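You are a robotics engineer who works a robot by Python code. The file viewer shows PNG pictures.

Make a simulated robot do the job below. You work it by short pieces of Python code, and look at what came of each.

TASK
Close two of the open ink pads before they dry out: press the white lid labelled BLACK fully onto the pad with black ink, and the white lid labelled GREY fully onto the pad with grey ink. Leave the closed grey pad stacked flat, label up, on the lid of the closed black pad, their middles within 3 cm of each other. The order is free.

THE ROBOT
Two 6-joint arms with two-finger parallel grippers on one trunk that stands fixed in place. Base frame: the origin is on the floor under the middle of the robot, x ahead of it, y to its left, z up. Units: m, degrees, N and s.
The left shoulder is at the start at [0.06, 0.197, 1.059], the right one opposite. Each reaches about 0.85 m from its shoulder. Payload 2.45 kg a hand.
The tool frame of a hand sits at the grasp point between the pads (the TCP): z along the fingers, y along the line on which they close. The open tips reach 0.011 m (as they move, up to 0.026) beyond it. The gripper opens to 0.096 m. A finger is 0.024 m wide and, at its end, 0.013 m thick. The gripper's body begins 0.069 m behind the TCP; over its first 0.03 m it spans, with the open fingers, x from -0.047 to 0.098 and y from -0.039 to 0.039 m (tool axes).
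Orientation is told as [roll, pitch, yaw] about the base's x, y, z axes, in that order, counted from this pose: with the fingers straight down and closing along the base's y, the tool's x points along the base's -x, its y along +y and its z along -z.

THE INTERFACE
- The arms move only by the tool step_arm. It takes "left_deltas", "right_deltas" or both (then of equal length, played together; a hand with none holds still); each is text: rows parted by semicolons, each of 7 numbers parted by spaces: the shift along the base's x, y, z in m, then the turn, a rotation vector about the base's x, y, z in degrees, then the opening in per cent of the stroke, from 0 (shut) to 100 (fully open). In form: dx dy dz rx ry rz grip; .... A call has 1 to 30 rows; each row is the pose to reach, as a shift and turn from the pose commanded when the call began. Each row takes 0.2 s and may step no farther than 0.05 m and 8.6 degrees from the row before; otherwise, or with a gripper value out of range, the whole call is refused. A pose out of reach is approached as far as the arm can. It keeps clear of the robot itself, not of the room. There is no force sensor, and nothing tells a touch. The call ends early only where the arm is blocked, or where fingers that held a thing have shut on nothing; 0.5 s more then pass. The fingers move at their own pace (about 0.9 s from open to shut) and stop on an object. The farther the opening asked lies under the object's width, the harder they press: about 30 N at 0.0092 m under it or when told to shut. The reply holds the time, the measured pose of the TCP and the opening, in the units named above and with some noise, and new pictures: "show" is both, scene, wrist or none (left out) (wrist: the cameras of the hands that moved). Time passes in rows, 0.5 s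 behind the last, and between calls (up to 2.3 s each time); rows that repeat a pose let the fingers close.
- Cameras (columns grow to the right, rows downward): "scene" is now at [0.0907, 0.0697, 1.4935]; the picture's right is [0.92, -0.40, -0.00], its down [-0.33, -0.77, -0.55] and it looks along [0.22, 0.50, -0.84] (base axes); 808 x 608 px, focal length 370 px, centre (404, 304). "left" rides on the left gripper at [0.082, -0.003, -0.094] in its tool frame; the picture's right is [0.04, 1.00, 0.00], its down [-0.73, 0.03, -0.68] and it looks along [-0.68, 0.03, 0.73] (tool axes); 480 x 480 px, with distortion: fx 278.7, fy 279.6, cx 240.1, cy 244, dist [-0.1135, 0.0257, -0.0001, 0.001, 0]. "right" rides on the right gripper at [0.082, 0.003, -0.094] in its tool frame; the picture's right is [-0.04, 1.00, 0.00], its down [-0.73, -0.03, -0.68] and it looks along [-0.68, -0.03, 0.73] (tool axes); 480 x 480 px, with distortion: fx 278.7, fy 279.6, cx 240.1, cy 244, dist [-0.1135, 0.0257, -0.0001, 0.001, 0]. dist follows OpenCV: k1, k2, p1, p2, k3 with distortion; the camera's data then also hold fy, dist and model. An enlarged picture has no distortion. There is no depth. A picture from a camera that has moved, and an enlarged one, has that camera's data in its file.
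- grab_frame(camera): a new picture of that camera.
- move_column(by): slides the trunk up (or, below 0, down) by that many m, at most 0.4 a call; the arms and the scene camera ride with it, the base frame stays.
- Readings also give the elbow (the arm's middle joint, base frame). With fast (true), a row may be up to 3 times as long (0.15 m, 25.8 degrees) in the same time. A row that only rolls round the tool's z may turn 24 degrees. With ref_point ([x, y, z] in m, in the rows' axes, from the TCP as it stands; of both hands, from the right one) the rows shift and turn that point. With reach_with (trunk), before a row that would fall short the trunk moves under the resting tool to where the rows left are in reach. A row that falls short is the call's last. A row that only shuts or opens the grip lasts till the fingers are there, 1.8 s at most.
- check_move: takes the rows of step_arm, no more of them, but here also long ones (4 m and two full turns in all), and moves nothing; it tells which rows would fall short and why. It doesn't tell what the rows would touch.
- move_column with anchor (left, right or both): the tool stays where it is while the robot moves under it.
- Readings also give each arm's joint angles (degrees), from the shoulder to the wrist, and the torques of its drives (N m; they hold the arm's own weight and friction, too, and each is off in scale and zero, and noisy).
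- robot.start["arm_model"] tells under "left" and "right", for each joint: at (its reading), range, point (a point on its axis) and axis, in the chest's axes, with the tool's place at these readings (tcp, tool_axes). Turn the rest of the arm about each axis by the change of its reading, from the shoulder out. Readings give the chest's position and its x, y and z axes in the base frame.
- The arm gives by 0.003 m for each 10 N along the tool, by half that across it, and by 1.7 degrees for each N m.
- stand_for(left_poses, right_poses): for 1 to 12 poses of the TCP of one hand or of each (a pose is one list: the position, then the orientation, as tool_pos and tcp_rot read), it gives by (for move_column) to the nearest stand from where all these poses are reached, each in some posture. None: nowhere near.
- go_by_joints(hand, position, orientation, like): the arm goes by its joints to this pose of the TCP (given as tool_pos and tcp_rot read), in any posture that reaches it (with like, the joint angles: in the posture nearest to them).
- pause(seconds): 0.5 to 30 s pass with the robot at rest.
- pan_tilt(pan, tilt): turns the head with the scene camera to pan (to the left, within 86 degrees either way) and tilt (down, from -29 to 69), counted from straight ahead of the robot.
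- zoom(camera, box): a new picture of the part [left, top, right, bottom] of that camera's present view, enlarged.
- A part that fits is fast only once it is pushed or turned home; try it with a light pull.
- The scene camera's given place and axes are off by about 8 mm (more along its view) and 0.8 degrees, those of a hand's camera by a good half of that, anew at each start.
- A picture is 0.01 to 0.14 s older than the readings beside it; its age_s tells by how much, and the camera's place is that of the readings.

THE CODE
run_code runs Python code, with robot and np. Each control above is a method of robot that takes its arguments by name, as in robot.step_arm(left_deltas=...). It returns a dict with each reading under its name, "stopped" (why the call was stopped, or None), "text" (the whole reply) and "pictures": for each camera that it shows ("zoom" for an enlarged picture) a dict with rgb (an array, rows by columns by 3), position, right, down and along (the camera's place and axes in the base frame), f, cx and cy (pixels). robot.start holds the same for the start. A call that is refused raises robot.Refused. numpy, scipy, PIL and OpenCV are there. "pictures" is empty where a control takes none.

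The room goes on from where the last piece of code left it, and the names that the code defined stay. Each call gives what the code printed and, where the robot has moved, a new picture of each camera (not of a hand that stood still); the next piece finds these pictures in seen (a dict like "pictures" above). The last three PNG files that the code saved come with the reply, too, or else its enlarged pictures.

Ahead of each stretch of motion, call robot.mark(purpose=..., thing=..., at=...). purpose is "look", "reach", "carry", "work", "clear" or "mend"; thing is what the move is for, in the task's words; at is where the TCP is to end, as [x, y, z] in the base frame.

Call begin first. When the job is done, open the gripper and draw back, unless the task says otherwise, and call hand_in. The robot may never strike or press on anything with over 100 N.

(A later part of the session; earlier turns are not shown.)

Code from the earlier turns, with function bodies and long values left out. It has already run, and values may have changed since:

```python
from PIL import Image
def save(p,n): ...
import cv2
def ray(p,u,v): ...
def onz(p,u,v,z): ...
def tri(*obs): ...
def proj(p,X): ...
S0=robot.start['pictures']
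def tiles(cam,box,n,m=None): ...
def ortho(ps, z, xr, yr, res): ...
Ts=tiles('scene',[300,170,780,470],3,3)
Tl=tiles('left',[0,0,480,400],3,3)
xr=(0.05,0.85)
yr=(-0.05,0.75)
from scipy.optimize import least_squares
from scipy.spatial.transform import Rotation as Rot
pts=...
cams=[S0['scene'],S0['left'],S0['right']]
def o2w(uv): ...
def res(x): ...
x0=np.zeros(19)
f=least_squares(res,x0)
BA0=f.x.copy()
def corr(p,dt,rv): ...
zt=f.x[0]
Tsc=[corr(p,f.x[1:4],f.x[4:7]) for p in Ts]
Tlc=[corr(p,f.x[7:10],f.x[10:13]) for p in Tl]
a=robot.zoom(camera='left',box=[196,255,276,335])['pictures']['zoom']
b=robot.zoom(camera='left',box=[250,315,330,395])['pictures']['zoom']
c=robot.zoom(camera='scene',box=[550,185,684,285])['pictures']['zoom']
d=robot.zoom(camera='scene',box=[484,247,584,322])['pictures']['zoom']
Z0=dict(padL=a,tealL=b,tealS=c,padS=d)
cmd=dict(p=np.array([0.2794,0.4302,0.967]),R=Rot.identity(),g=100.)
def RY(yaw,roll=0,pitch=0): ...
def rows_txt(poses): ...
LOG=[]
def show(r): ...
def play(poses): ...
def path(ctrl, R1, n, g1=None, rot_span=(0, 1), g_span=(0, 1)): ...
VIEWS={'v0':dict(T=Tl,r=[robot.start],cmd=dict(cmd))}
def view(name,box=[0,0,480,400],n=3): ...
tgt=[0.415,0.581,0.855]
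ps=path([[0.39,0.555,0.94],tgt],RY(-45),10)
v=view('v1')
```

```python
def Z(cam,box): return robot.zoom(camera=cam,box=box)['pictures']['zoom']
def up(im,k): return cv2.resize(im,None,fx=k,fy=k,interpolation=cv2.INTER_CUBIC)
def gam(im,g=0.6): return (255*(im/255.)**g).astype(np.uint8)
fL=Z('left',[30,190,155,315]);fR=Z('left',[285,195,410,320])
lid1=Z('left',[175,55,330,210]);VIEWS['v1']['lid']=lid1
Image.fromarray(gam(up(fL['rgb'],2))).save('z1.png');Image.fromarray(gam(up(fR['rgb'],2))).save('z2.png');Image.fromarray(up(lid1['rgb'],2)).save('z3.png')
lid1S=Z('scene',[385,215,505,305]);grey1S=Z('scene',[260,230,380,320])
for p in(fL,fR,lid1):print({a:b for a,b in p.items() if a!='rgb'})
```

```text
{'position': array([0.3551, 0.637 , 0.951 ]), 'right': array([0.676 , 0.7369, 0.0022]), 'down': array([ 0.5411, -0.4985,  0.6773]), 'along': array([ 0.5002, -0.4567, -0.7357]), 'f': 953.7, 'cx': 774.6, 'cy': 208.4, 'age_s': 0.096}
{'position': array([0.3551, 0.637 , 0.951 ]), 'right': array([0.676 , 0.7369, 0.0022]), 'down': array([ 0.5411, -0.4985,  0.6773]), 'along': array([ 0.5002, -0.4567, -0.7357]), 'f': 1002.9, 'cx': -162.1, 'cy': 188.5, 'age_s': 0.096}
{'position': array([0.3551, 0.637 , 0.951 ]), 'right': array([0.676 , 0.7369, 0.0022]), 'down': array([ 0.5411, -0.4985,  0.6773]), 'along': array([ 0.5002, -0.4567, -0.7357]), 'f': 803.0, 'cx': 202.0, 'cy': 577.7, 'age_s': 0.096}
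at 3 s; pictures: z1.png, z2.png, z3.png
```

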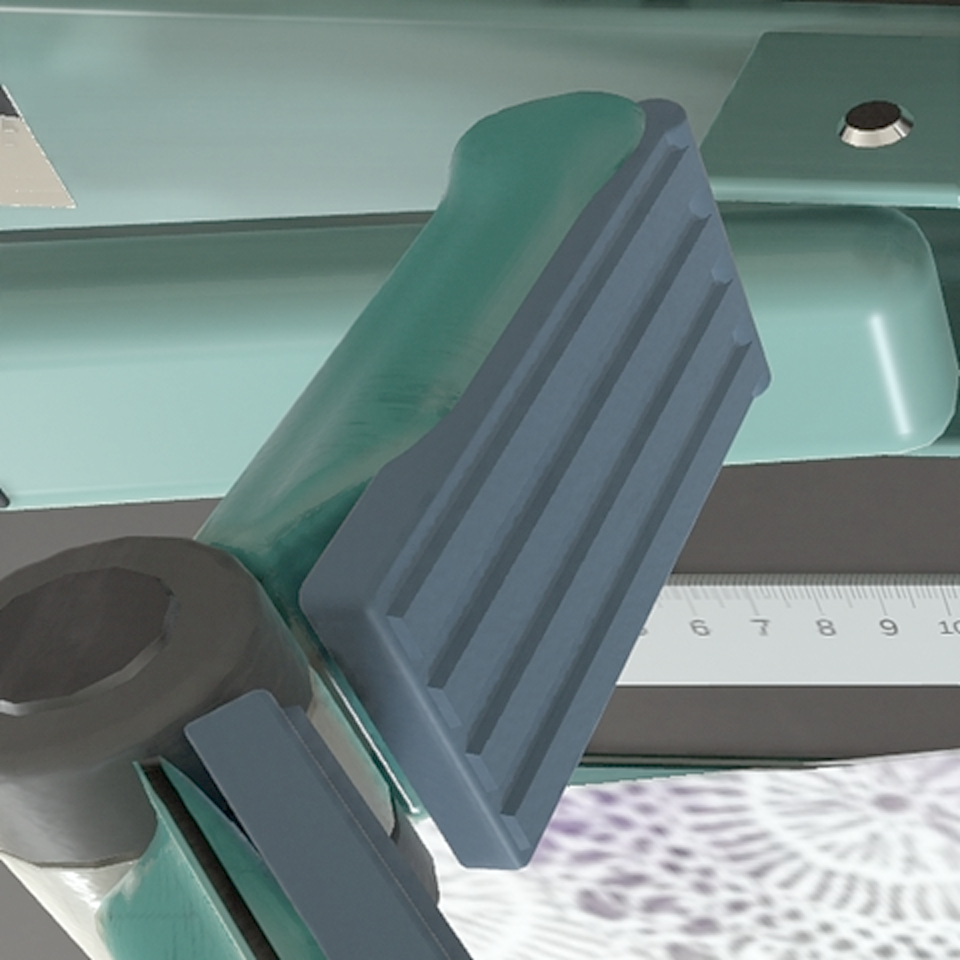

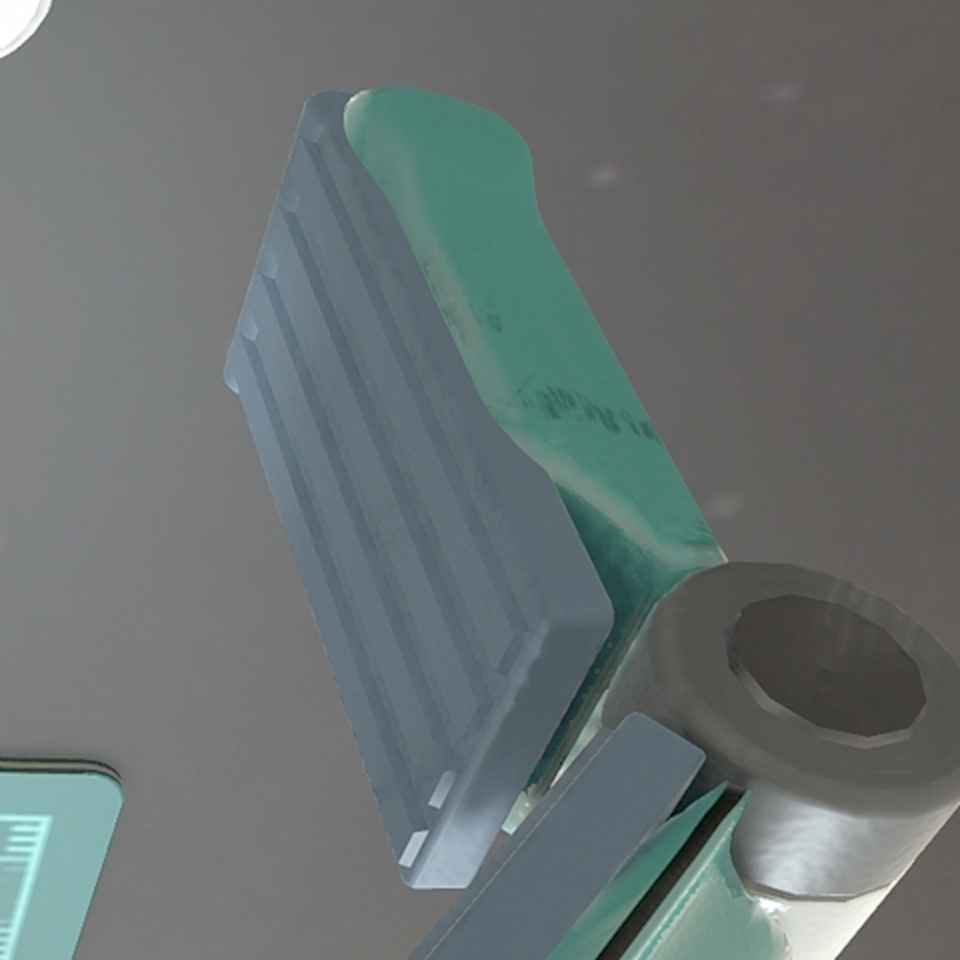

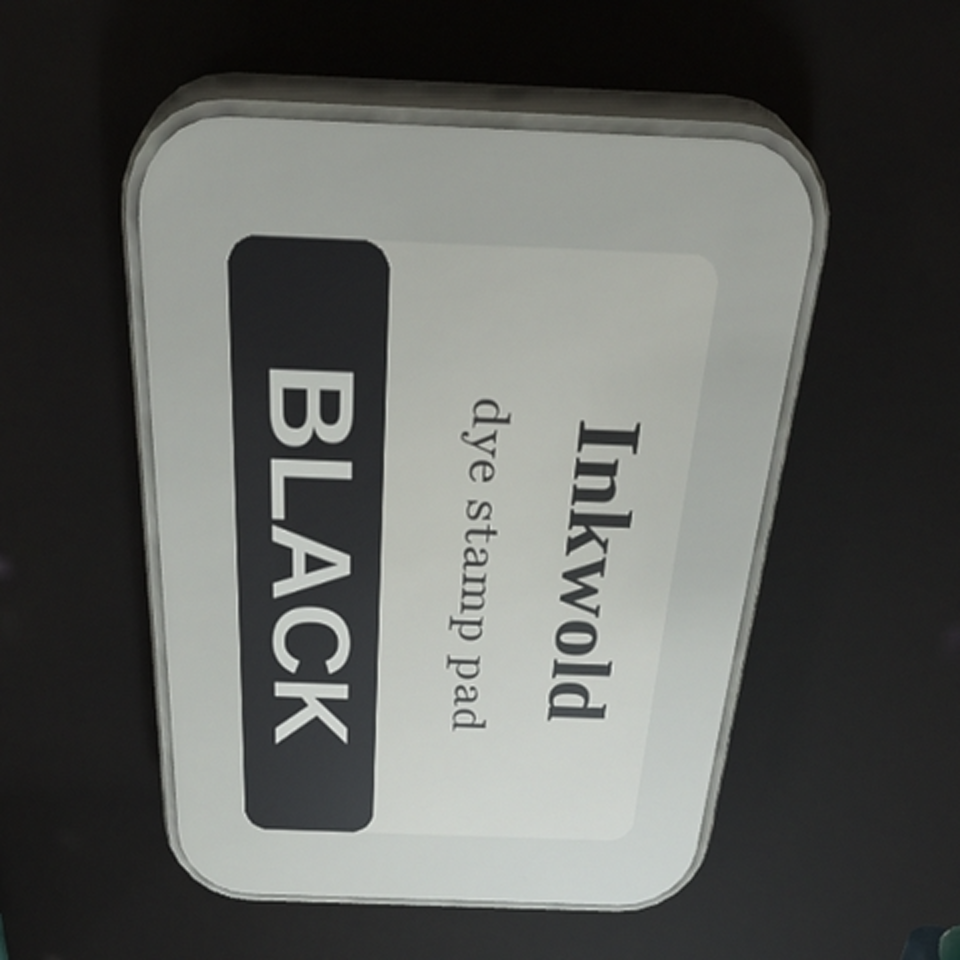

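```python
F0=np.diag([-1.,1,-1])
def toolR(rpy): return Rot.from_euler('xyz',rpy,degrees=True).as_matrix()@F0
def camR(p): return np.stack([p['right'],p['down'],p['along']],1)
for rr,p in((robot.start,S0['left']),(LOG[-1][1],lid1)):
    Rt=toolR(rr['left_tcp_rot']);print(Rt.T@(p['position']-rr['left_tool_pos']),(Rt.T@camR(p)).T.ravel())
Rct=Rot.from_matrix(F0@camR(S0['left'])).as_matrix();tct=np.array([0.082,-0.003,-0.094])
def h(uv,k=2): return ((uv[0]+.5)/k-.5,(uv[1]+.5)/k-.5)
def intool(p,x=np.zeros(6)):
    R=Rot.from_rotvec(x[3:]).as_matrix()@Rct
    q=dict(p);q['position']=tct+x[:3];q['right'],q['down'],q['along']=R.T;return q
PL=[(686,112),(771,378),(372,606),(528,866),(686,147),(709,215),(731,280),(750,341),(402,617),(443,688),(480,754),(516,816)]
PR=[(305,103),(223,375),(548,626),(403,885),(305,143),(286,209),(261,274),(242,337),(516,636),(477,708),(445,771),(413,832)]
def ony(p,uv,y):
    o,d=ray(p,*uv);return o+d*(y-o[1])/d[1]
for a,b in zip(PL,PR): print(ony(intool(fL),h(a),-0.0481),ony(intool(fR),h(b),0.0481))
xr2=(0.25,0.8);yr2=(0.2,0.75)
for i,T in enumerate((VIEWS['v0']['T'],VIEWS['v1']['T'])): Image.fromarray(gam(ortho(T,0.76,xr2,yr2,0.0005),0.8)).save(f'z{i+1}.png')
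save(grey1S,'z3.png')
```

```text
[ 0.0813 -0.0017 -0.0945] [ 0.039   0.9993  0.0002 -0.7335  0.0288 -0.679  -0.6785  0.0263  0.734 ]
[ 0.0821 -0.0034 -0.0952] [ 0.0396  0.9992 -0.0004 -0.734   0.0287 -0.6785 -0.678   0.0271  0.7346]
[ 0.0214 -0.0481 -0.0058] [-0.0042  0.0481  0.0319]
[ 0.0018 -0.0481 -0.0057] [-0.0321  0.0481  0.0318]
[ 0.0225 -0.0481 -0.0428] [-0.0008  0.0481 -0.0224]
[ 0.0037 -0.0481 -0.0424] [-0.0278  0.0481 -0.0214]
[ 0.0199 -0.0481 -0.007 ] [-0.0063  0.0481  0.0297]
[ 0.0152 -0.0481 -0.0069] [-0.0124  0.0481  0.0294]
[ 0.0104 -0.0481 -0.0067] [-0.0197  0.0481  0.0303]
[ 0.0058 -0.0481 -0.0068] [-0.0265  0.0481  0.0303]
[ 0.0206 -0.0481 -0.0417] [-0.0043  0.0481 -0.0203]
[ 0.0159 -0.0481 -0.0417] [-0.0112  0.0481 -0.02  ]
[ 0.0112 -0.0481 -0.0416] [-0.0175  0.0481 -0.02  ]
[ 0.0064 -0.0481 -0.0416] [-0.0241  0.0481 -0.0198]
at 3 s; pictures: z1.png, z2.png, z3.png
```

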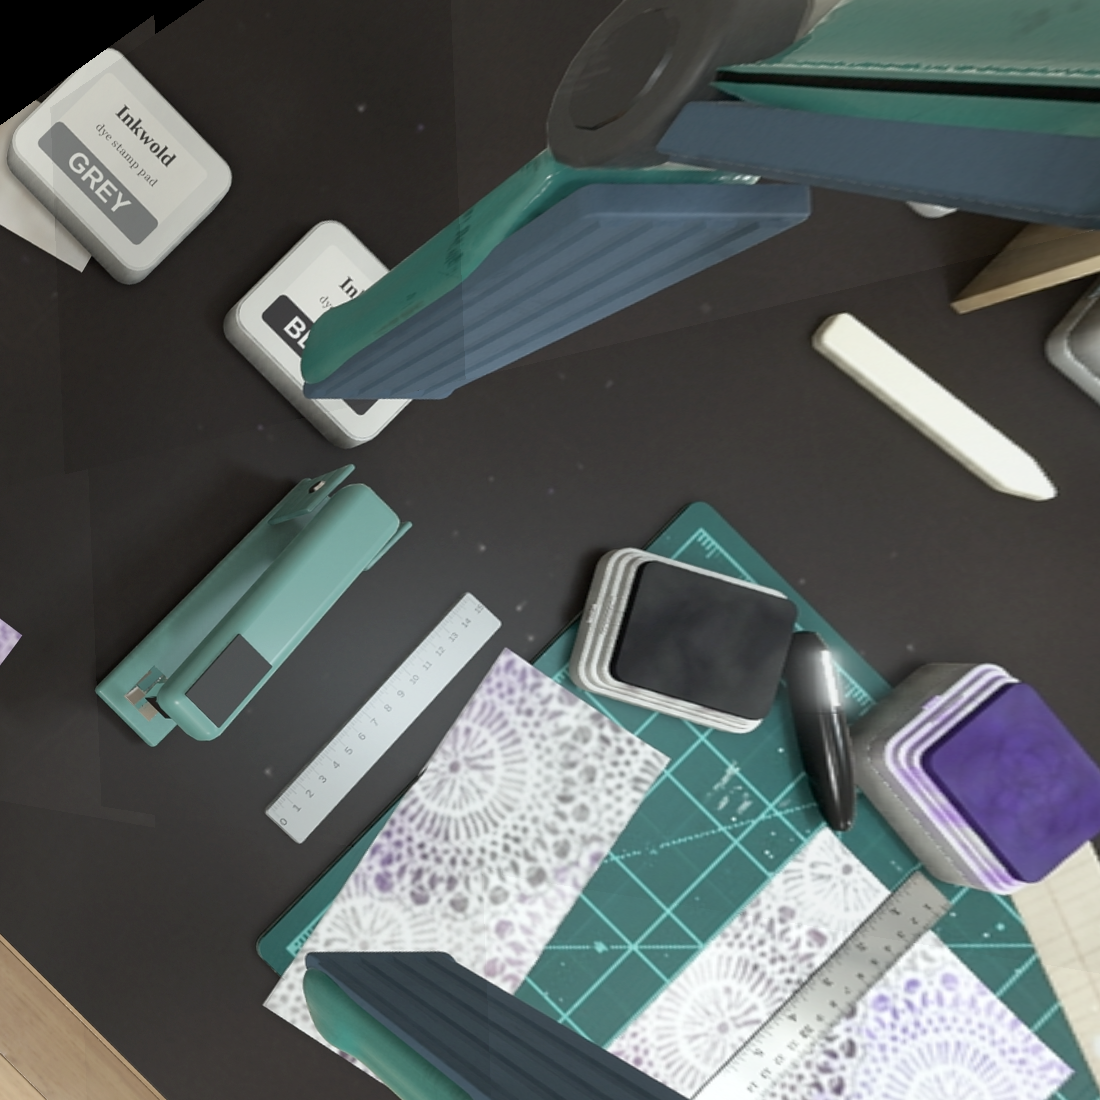

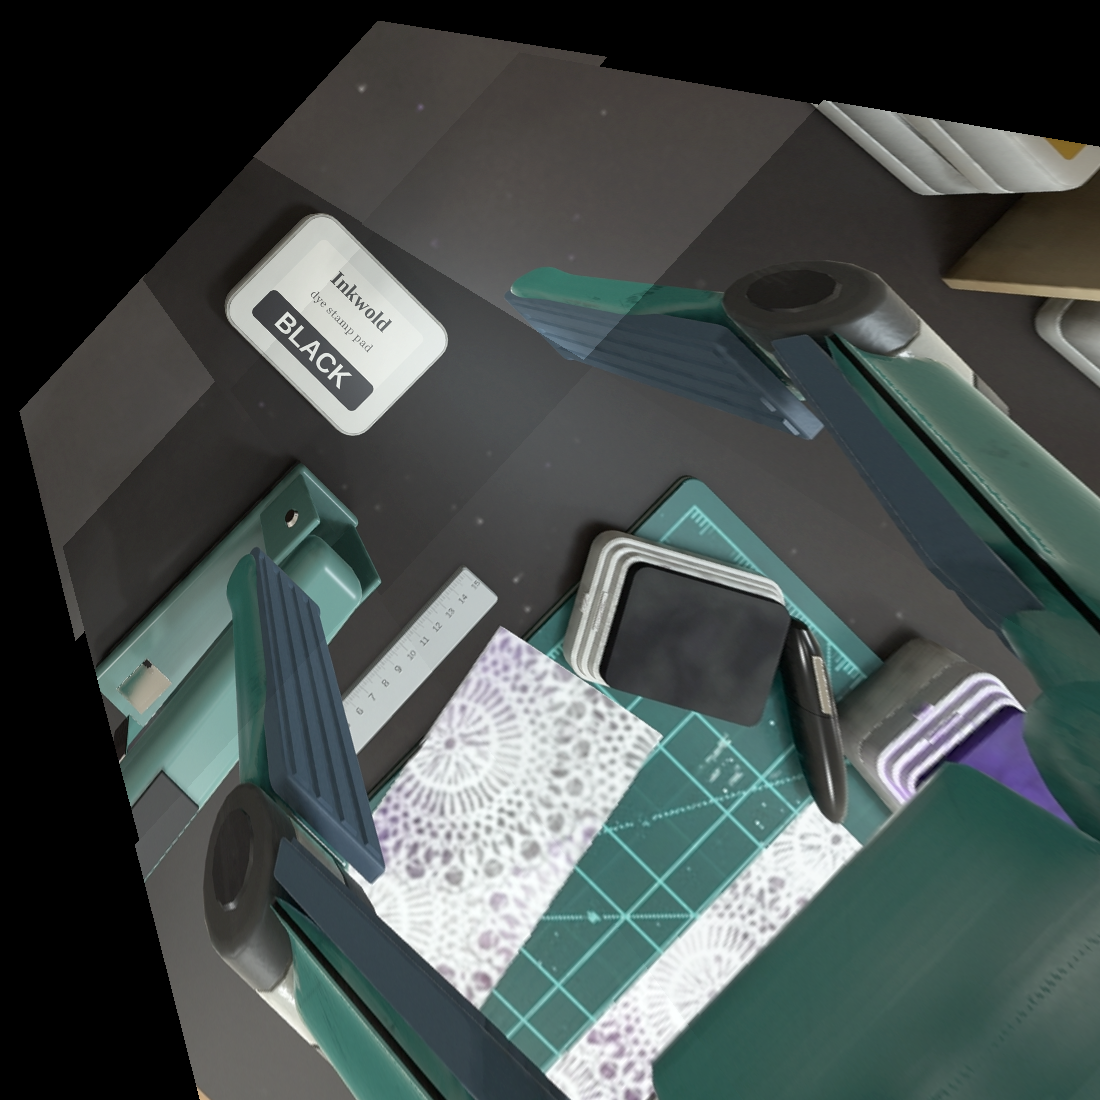

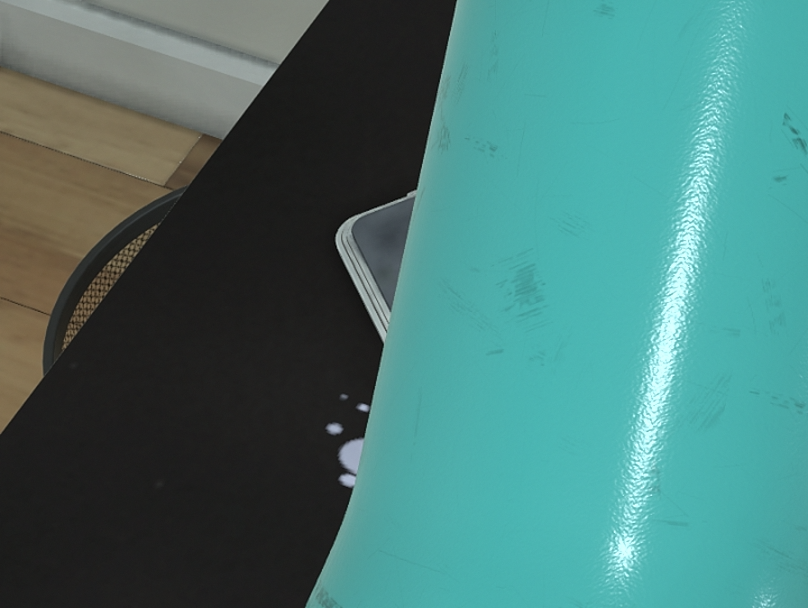

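```python
def nrm(p,uv): return np.array([(uv[0]-p['cx'])/p['f'],(uv[1]-p['cy'])/p['f'],1.])
FING=[(nrm(fL,h(a)),nrm(fR,h(b))) for a,b in zip(PL,PR)]
def basepose(v):
    # tool pose: mean of that from the camera data and that from the readings
    p=v['T'][0];R1=Rot.from_matrix(camR(p)@Rct.T);t1=p['position']-R1.apply(tct)
    rr=v['read'];R2=Rot.from_matrix(toolR(rr['left_tcp_rot']));t2=np.array(rr['left_tool_pos'])
    return (t1+t2)/2,Rot.concatenate([R1,R2]).mean()
VIEWS['v0']['read']=robot.start;VIEWS['v1']['read']=LOG[-1][1]
for v in VIEWS.values(): v['base']=basepose(v)
CAL=dict(he=np.array([0,0.008,0,0,0,0.]),z=0.76,mat=0.002,sc=BA0[1:7].copy(),dv={k:np.zeros(6) for k in VIEWS})
def toolpose(name,C=None):
    C=C or CAL;t,R=VIEWS[name]['base'];d=C['dv'].get(name,np.zeros(6))
    return t+d[:3],(Rot.from_rotvec(d[3:])*R).as_matrix()
def campose(name,C=None):
    C=C or CAL
    if name=='S': return S0['scene']['position']+C['sc'][:3],Rot.from_rotvec(C['sc'][3:]).as_matrix()@camR(S0['scene'])
    t,R=toolpose(name,C)
    return t+R@(tct+C['he'][:3]),R@Rot.from_rotvec(C['he'][3:]).as_matrix()@Rct
def cal(name,p):
    q=dict(p);q['position'],R=campose(name);q['right'],q['down'],q['along']=R.T;return q
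def calT(name): return [cal(name,p) for p in (Ts if name=='S' else VIEWS[name]['T'])]
def patch(T,X,half=0.012,res=0.0004):
    best=None
    for p in T:
        if (X-p['position'])@p['along']<=0: continue
        uv=proj(p,X)[0];hh,w=p['rgb'].shape[:2];m=min(uv[0],uv[1],w-uv[0],hh-uv[1])
        if best is None or m>best[0]:best=(m,p)
    if best is None or best[0]<6:return None
    n=int(round(half/res));g=np.arange(-n,n+1)*res;A,B=np.meshgrid(X[0]+g,X[1]-g)
    uv=proj(best[1],np.stack([A.ravel(),B.ravel(),np.full(A.size,X[2])],1)).reshape(A.shape+(2,)).astype(np.float32)
    return cv2.GaussianBlur(cv2.remap(cv2.cvtColor(best[1]['rgb'],cv2.COLOR_RGB2GRAY).astype(np.float32),uv[...,0],uv[...,1],cv2.INTER_LINEAR,borderMode=cv2.BORDER_REPLICATE),(0,0),1.2)
def match(Ta,Tb,X,half,srch,res=0.0004):
    a=patch(Ta,X,half,res);b=patch(Tb,X,half+srch,res)
    if a is None or b is None:return None
    m=cv2.matchTemplate(b,a,cv2.TM_CCOEFF_NORMED);j,i=np.unravel_index(m.argmax(),m.shape)
    if min(i,j)==0 or max(i,j)==m.shape[0]-1:return None
    sp=lambda l,c,r:0.5*(l-r)/(l-2*c+r);c=(m.shape[0]-1)/2
    return X+np.array([(i+sp(*m[j,i-1:i+2])-c)*res,-(j+sp(*m[j-1:j+2,i])-c)*res,0]),m.max()
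def obs(name,X):
    o,R=campose(name);c=R.T@(X-o);return c/c[2]
def zc(k,C=None):
    C=C or CAL;return C['z']+{'t':0,'m':C['mat'],'p':C['mat']+0.0003,'l':C.get('lid',0.014)}[k]
def hit(name,n,z,C=None):
    o,R=campose(name,C);d=R@n;return o+d*(z-o[2])/d[2]
TR=[]
def addtrack(ref,X,k,half):
    TR.append(dict(ref=ref,k=k,half=half,o={ref:obs(ref,X)}))
def rematch(names,srch=0.006,thr=0.8):
    TT={n:calT(n) for n in set(names)|{t['ref'] for t in TR}}
    for t in TR:
        X=hit(t['ref'],t['o'][t['ref']],zc(t['k']))
        for n in names:
            if n==t['ref'] or (t.get('only') and n not in t['only']):continue
            t['o'].pop(n,None);m=match(TT[t['ref']],TT[n],X,t['half'],srch)
            if m and m[1]>thr:t['o'][n]=obs(n,m[0])
    print({n:sum(n in t['o'] and len(t['o'])>1 for t in TR) for n in names})
def from_raw(name,uv,k):
    p=VIEWS[name]['T'][0];W=np.array([xr2[0]+uv[0]*.0005,yr2[1]-uv[1]*.0005,0.76]);c=camR(p).T@(W-p['position']);return hit(name,c/c[2],zc(k))
for uv in [(361,107),(483,547),(523,604),(549,493),(459,533),(800,582),(260,428),(231,444),(418,125),(268,772),(522,451),(706,308)]: addtrack('v0',from_raw('v0',uv,'t'),'t',0.0048)
for uv in [(701,535),(600,946),(633,946),(727,790),(700,840),(660,900),(740,570),(570,1010),(770,855),(1000,927),(850,685),(300,945)]: addtrack('v0',from_raw('v0',uv,'m'),'m',0.008)
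for uv in [(455,765),(510,690),(590,770),(540,850),(460,890),(500,970),(630,770),(720,1025),(840,870),(930,1040),(385,880)]: addtrack('v0',from_raw('v0',uv,'p'),'p',0.01)
for uv in [(310,420),(310,560),(310,700),(600,470),(580,680),(480,560)]:
    addtrack('v1',hit('v1',nrm(lid1,h(uv)),zc('l')),'l',0.006);TR[-1]['only']=['S','v0']
for xy in [(0.295,0.655),(0.318,0.676),(0.285,0.665),(0.305,0.645)]:
    addtrack('v0',np.array([*xy,zc('l')]),'l',0.008);TR[-1]['only']=['S']
Ts=Ts+[lid1S]
def solve(verbose=True):
    names=list(VIEWS)
    def unpack(x): return dict(he=x[:6],z=x[6],mat=x[7],lid=x[8],sc=x[9:15],dv={n:x[15+6*i:21+6*i] for i,n in enumerate(names)})
    def fun(x,dbg=False):
        C=unpack(x);r=[];cp={n:campose(n,C) for n in names+['S']}
        for t in TR:
            if len(t['o'])<2:continue
            z=zc(t['k'],C);P=[];w=[]
            for n,c in t['o'].items():
                o,R=cp[n];d=R@c;P.append((o+d*(z-o[2])/d[2])[:2]);w.append(1/0.0003)
            P=np.array(P);r+=list(((P-P.mean(0))*np.array(w)[:,None]).ravel())
        n1=len(r)
        o=tct+C['he'][:3];R=Rot.from_rotvec(C['he'][3:]).as_matrix()@Rct;Q=[]
        for a,b in FING:
            da=R@a;db=R@b;A=o+da*(-.0481-o[1])/da[1];B=o+db*(.0481-o[1])/db[1];r+=[(A[0]-B[0])/.001,(A[2]-B[2])/.001];Q.append((A+B)/2)
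        Q=np.array(Q);r+=[Q[:,0].mean()/.0015,(Q[:2,2].mean()-0.0105)/.0015]
        if dbg:print('feat rms',np.sqrt(np.mean(np.square(r[:n1])))*.3,'max',np.abs(r[:n1]).max()*.3,'fing',np.round(r[n1:],1))
        r=list(np.sign(r)*np.sqrt(2*4*(np.sqrt(1+np.square(r)/4)-1)))
        r+=list(C['he'][:3]/.005)+list(C['he'][3:]/np.radians(.5))+list(C['sc'][:3]/.008)+list(C['sc'][3:]/np.radians(.8))+[(C['mat']-.002)/.002,(C['lid']-.014)/.005]
        for n in names:r+=list(C['dv'][n][:3]/.0005)+list(C['dv'][n][3:]/np.radians(.1))
        return np.array(r)
    x0=np.r_[CAL['he'],CAL['z'],CAL['mat'],CAL.get('lid',.014),CAL['sc'],np.concatenate([CAL['dv'].get(n,np.zeros(6)) for n in names])]
    f=least_squares(fun,x0,x_scale=1e-3);CAL.update(unpack(f.x));sd=np.sqrt(np.diag(np.linalg.inv(f.jac.T@f.jac)))
    if verbose:
        fun(f.x,True);print('he',CAL['he'][:3],np.degrees(CAL['he'][3:]),'sd',sd[:3],np.degrees(sd[3:6]));print('z,mat,lid',f.x[6:9],sd[6:9],'scene',CAL['sc'][:3],np.degrees(CAL['sc'][3:]))
        for n in names:print(n,CAL['dv'][n][:3],np.degrees(CAL['dv'][n][3:]))
rematch(['S','v0','v1'],0.01);solve();rematch(['S','v0','v1'],0.004);solve()
```

```text
{'S': 20, 'v0': 23, 'v1': 3}
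feat rms 0.05496270690343529 max 0.17964736937253756 fing [ 0.3 -0.3  0.5 -0.2 -0.7  0.7 -0.2  0.3  0.3  0.1 -0.2  0.5  0.3 -0.2
  0.5 -0.2 -0.1  0.3  0.2  0.1 -0.   0.1 -0.1  0.1  0.1 -0.1]
he [ 0.0004  0.008  -0.    ] [-0.2328 -0.3551  0.0399] sd [0.0014 0.0004 0.0014] [0.1079 0.1638 0.1638]
z,mat,lid [0.7502 0.003  0.0143] [0.0019 0.0004 0.0036] scene [ 0.0003 -0.0033 -0.0035] [ 0.1594 -0.3585  0.4107]
v0 [ 0.0002 -0.0001  0.0001] [-0.0334 -0.0299 -0.0035]
v1 [-0.0002  0.0001 -0.0001] [ 0.0143  0.0074 -0.0303]
{'S': 33, 'v0': 33, 'v1': 26}
feat rms 0.06538793055304487 max 0.42669945616419236 fing [ 0.3 -0.3  0.6 -0.3 -0.7  0.8 -0.3  0.3  0.3  0.1 -0.2  0.4  0.3 -0.2
  0.5 -0.3 -0.2  0.3  0.1  0.2 -0.1  0.1 -0.1  0.1  0.3 -0.1]
he [ 0.0007  0.0081 -0.    ] [-0.1896 -0.374   0.0749] sd [0.0012 0.0003 0.0014] [0.0741 0.0929 0.1559]
z,mat,lid [0.7493 0.0032 0.0116] [0.0018 0.0002 0.0003] scene [-0.0006 -0.0037 -0.0032] [ 0.1457 -0.3892  0.3879]
v0 [ 0.0001 -0.0001 -0.0001] [-0.0197 -0.014   0.0206]
v1 [-0.0001  0.0001  0.0001] [-0.0199  0.0173 -0.0544]
at 3 s; pictures: none, as the robot has not moved
```

```python
def orect(T,c,yaw,z,half=(0.065,0.05),res=0.000125,grid=True,g=0.8):
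    # right = long axis (yaw), up = +short axis
    a=np.radians(yaw);ex=np.array([np.cos(a),np.sin(a),0]);ey=np.array([-np.sin(a),np.cos(a),0])
    nx,ny=int(round(half[0]/res)),int(round(half[1]/res))
    A,B=np.meshgrid(np.arange(-nx,nx+1)*res,-np.arange(-ny,ny+1)*res)
    P=np.array([c[0],c[1],z])+A.reshape(-1,1)*ex+B.reshape(-1,1)*ey
    out=np.zeros(A.shape+(3,),np.uint8)
    for p in T:
        uv=proj(p,P).reshape(A.shape+(2,)).astype(np.float32);hh,w=p['rgb'].shape[:2]
        ok=(uv[...,0]>=0)&(uv[...,0]<=w-1)&(uv[...,1]>=0)&(uv[...,1]<=hh-1)&(((P-p['position'])@p['along']).reshape(A.shape)>0)
        out[ok]=cv2.remap(p['rgb'],uv[...,0],uv[...,1],cv2.INTER_CUBIC)[ok]
    out=gam(out,g)
    if grid:
        s=int(round(0.01/res))
        for i in range(nx%s,2*nx+1,s):
            for j in range(ny%s,2*ny+1,s): cv2.circle(out,(i,j),3 if (i==nx and j==ny) else 1,(255,0,0),-1)
    return out
def sv(im,n): Image.fromarray(im).save(n)
sv(orect([cal('v1',lid1)],(0.422,0.592),-45,zc('l')),'z1.png')
sv(orect([cal('S',lid1S)],(0.422,0.592),-45,zc('l')),'z2.png')
sv(orect([cal('S',Z0['padS'])],(0.596,0.433),-17,zc('m')+0.005),'z3.png')
print(campose('v1')[0],campose('S')[0],campose('v0')[0])
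```

```text
[0.3605 0.6436 0.9505] [0.0901 0.066  1.4903] [0.1972 0.4359 1.0612]
at 3 s; pictures: z1.png, z2.png, z3.png
```

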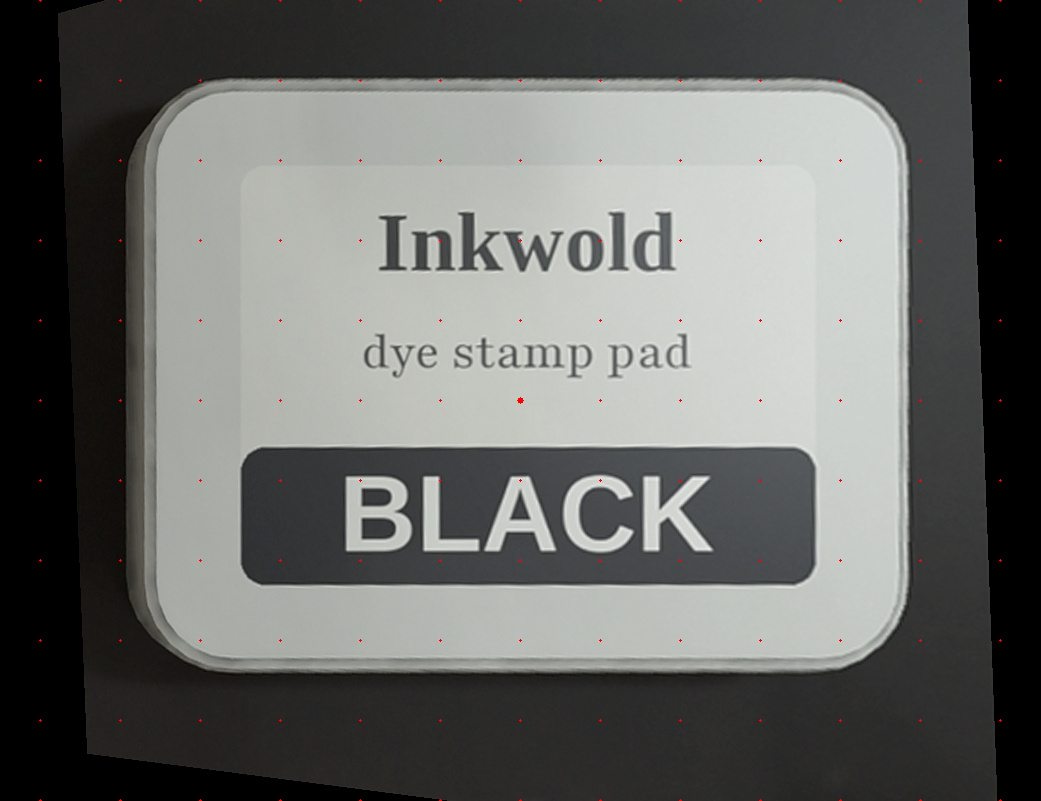

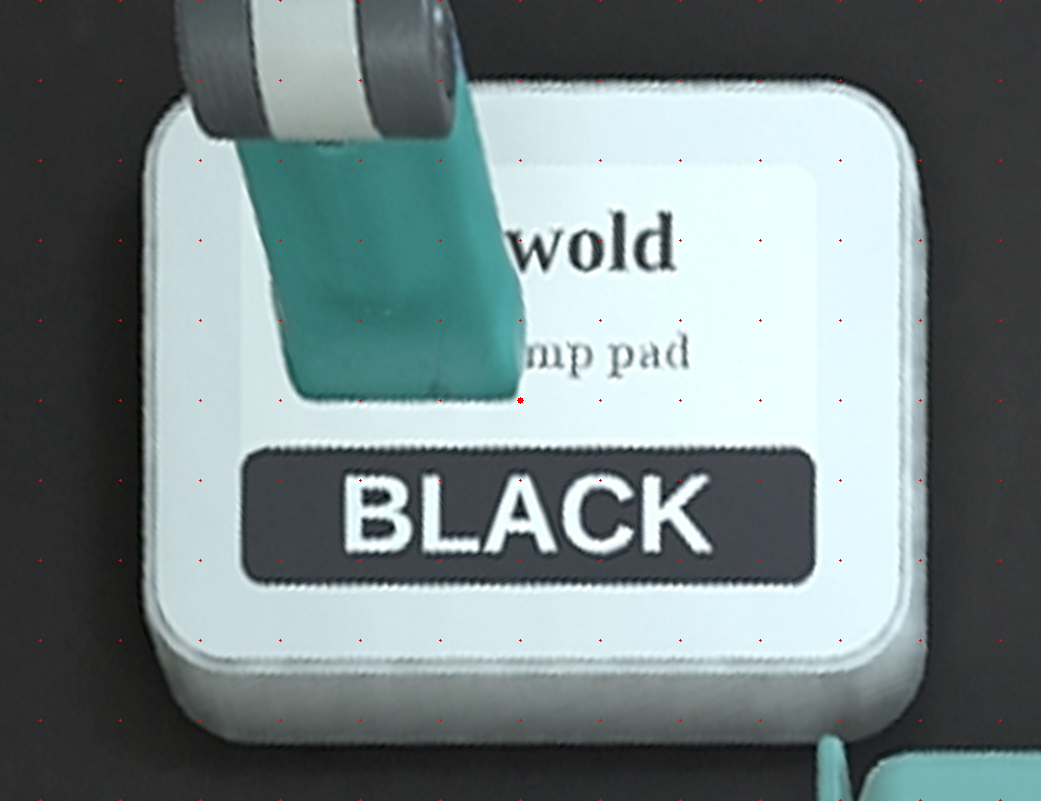

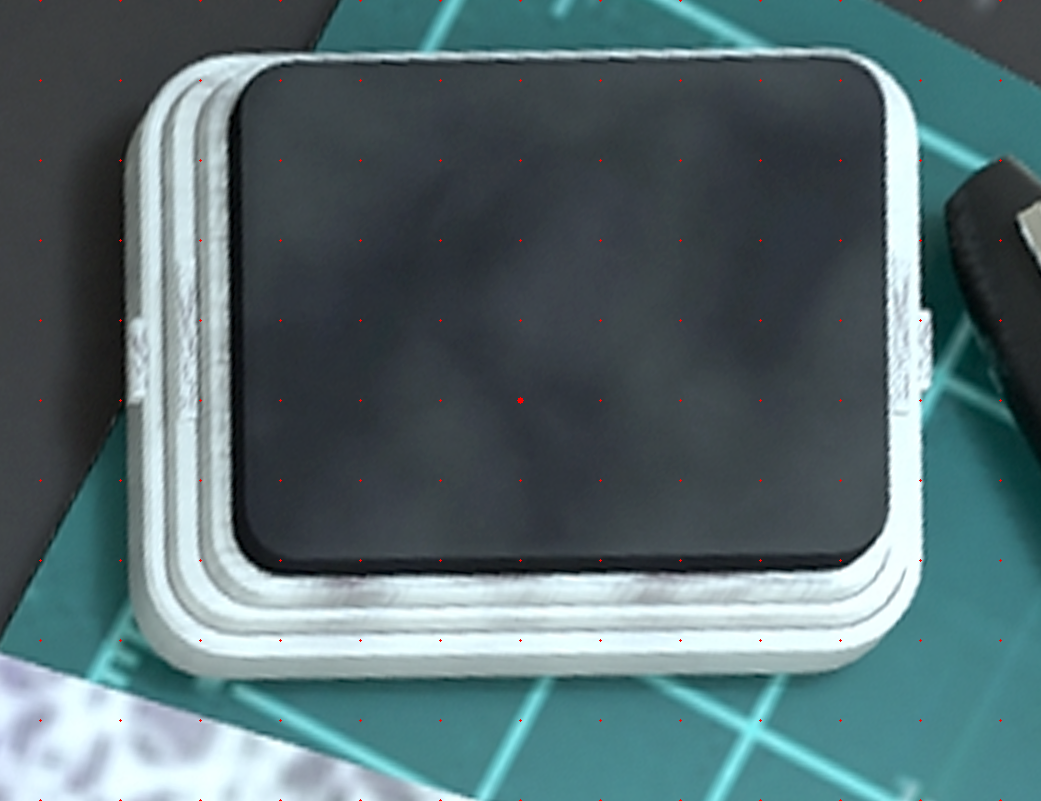

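```python
def view(name,box=[0,0,480,400],n=3):
    v=VIEWS[name]=dict(T=tiles('left',box,n,n),cmd=dict(cmd),read=LOG[-1][1]);v['base']=basepose(v);CAL['dv'][name]=np.zeros(6);return v
print(toolpose('v0')[0],toolpose('v1')[0])
tgt=[0.4247,0.5932,0.775]
robot.mark(purpose='reach',thing='white lid labelled BLACK',at=tgt)
r=play(path([[0.4247,0.5932,0.83],tgt],RY(-45.1),7,g1=88))
v=view('v2');v['lid']=Z('left',[110,60,350,300])
v['fL']=Z('left',[50,170,175,295]);v['fR']=Z('left',[275,175,400,300])
rematch(['S','v0','v1','v2'],0.004);solve()
sv(gam(np.hstack([up(v['fL']['rgb'],1.5),up(v['fR']['rgb'],1.5)])),'z1.png')
sv(orect([cal('v2',v['lid'])],toolpose('v2')[0],-45,zc('l')),'z2.png');print(toolpose('v2')[0])
```

```text
[0.2799 0.4307 0.9672] [0.4155 0.5819 0.8563]
cmd [0.4247 0.5932 0.775 ] [  0.    0.  -45.1] 88.0
t 4.8 stopped None pos [0.4259, 0.5938, 0.7754] rot [-0.3, 0.2, -44.8] w 0.0849
 q [47.0, 48.4, 0.0, 72.3, -19.1, 46.2, -80.1] tq [-3.29, -14.96, 0.24, -5.03, -0.07, -0.1, 0.0] chest [0.0004, 0.0003, 1.0572]
{'S': 33, 'v0': 33, 'v1': 26, 'v2': 9}
feat rms 0.06809165347405302 max 0.45531162184314633 fing [ 0.3 -0.3  0.6 -0.2 -0.7  0.8 -0.2  0.3  0.3  0.2 -0.2  0.5  0.3 -0.2
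  0.5 -0.2 -0.1  0.3  0.2  0.2 -0.   0.1 -0.1  0.1  0.7 -0. ]
he [0.0014 0.0081 0.0001] [-0.2205 -0.3903  0.0708] sd [0.0012 0.0003 0.0014] [0.0626 0.0846 0.1462]
z,mat,lid [0.7483 0.0031 0.0116] [0.0016 0.0002 0.0003] scene [-0.0019 -0.0049 -0.0019] [ 0.1343 -0.4066  0.3888]
v0 [ 0.0001 -0.0002 -0.0001] [-0.0487 -0.0091  0.0248]
v1 [ 0.0001  0.0002 -0.0002] [-0.0073  0.0408 -0.033 ]
v2 [-0.0002  0.0001  0.0003] [ 0.0153 -0.0607 -0.031 ]
[0.426  0.5944 0.7762]
at 5 s; pictures: scene, left, z1.png, z2.png
```

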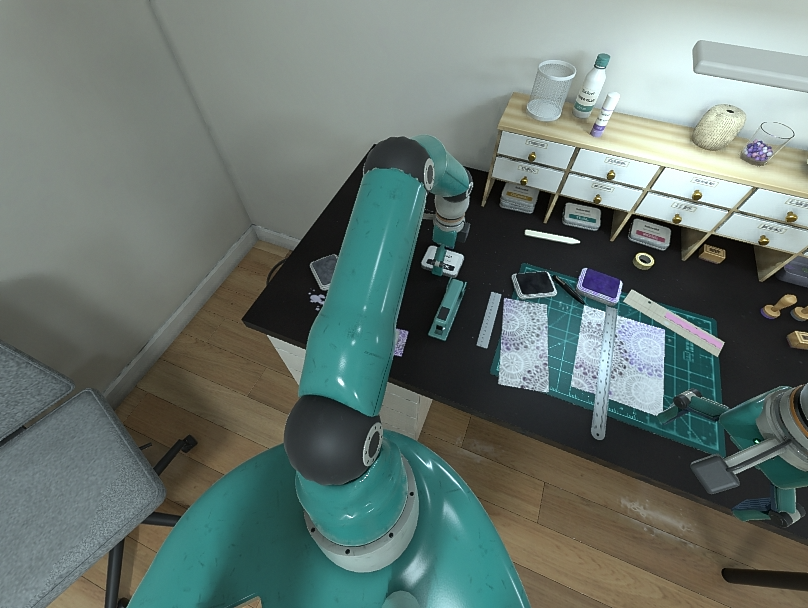

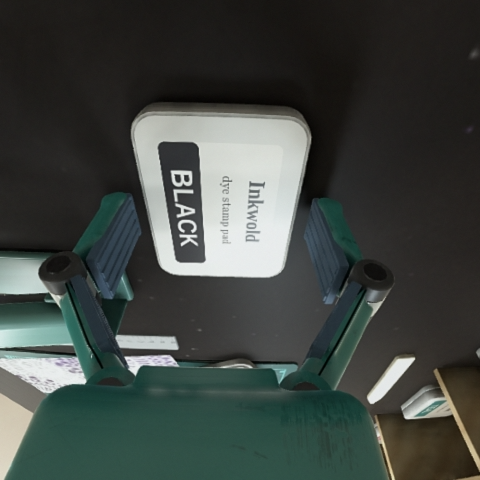

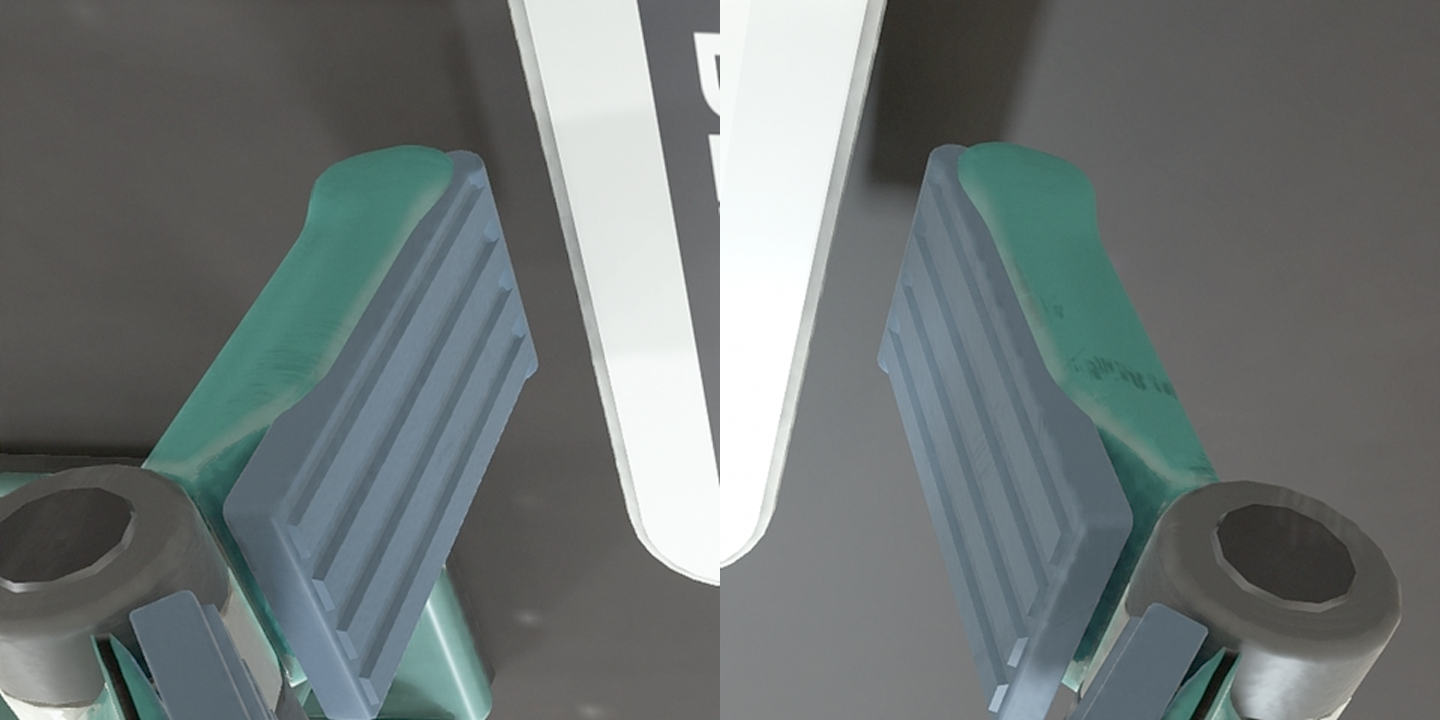

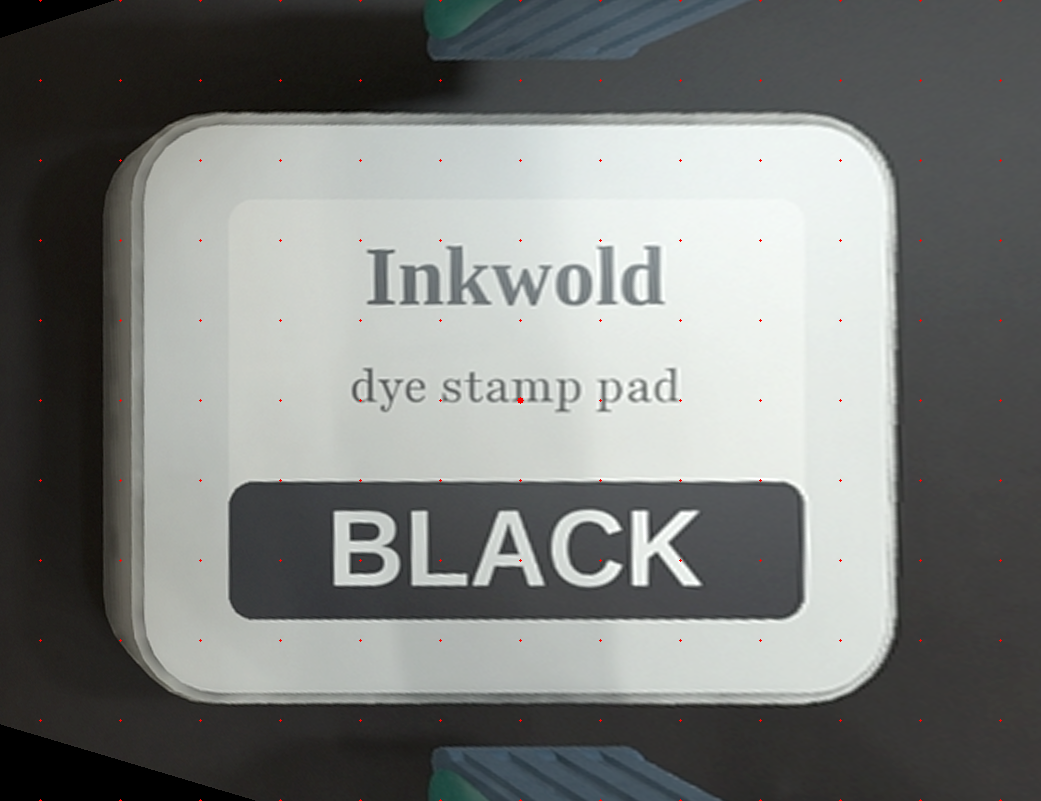

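```python
grey2S=Z('scene',[270,230,390,320])
tgt=[0.4238,0.5928,0.768]
robot.mark(purpose='reach',thing='white lid labelled BLACK',at=tgt)
ps=path([tgt],RY(-45.1),2,g1=84);ps.append((ps[-1][0],ps[-1][1],64))
r=play(ps)
v=view('v3',n=2);v['lid']=Z('left',[110,70,350,310])
sv(orect([cal('v3',v['lid'])],toolpose('v3')[0],-45,zc('l')),'z2.png');print(toolpose('v3')[0])
s=Z('scene',[390,222,494,300]);sv(gam(s['rgb']),'z1.png')
sv(orect([cal('S',grey2S)],(0.146,0.665),-87,zc('t')+0.005),'z3.png')
```

```text
cmd [0.4238 0.5928 0.768 ] [  0.    0.  -45.1] 64
t 6.2 stopped None pos [0.4254, 0.5935, 0.7699] rot [-0.1, -0.2, -44.8] w 0.0747
 q [47.4, 48.8, 0.0, 72.7, -18.8, 45.0, -80.4] tq [-3.74, -14.21, 0.21, -5.45, -0.11, 0.02, 0.01] chest [0.0003, 0.0001, 1.0572]
[0.4248 0.594  0.7697]
at 6 s; pictures: scene, left, z2.png, z1.png, z3.png
```

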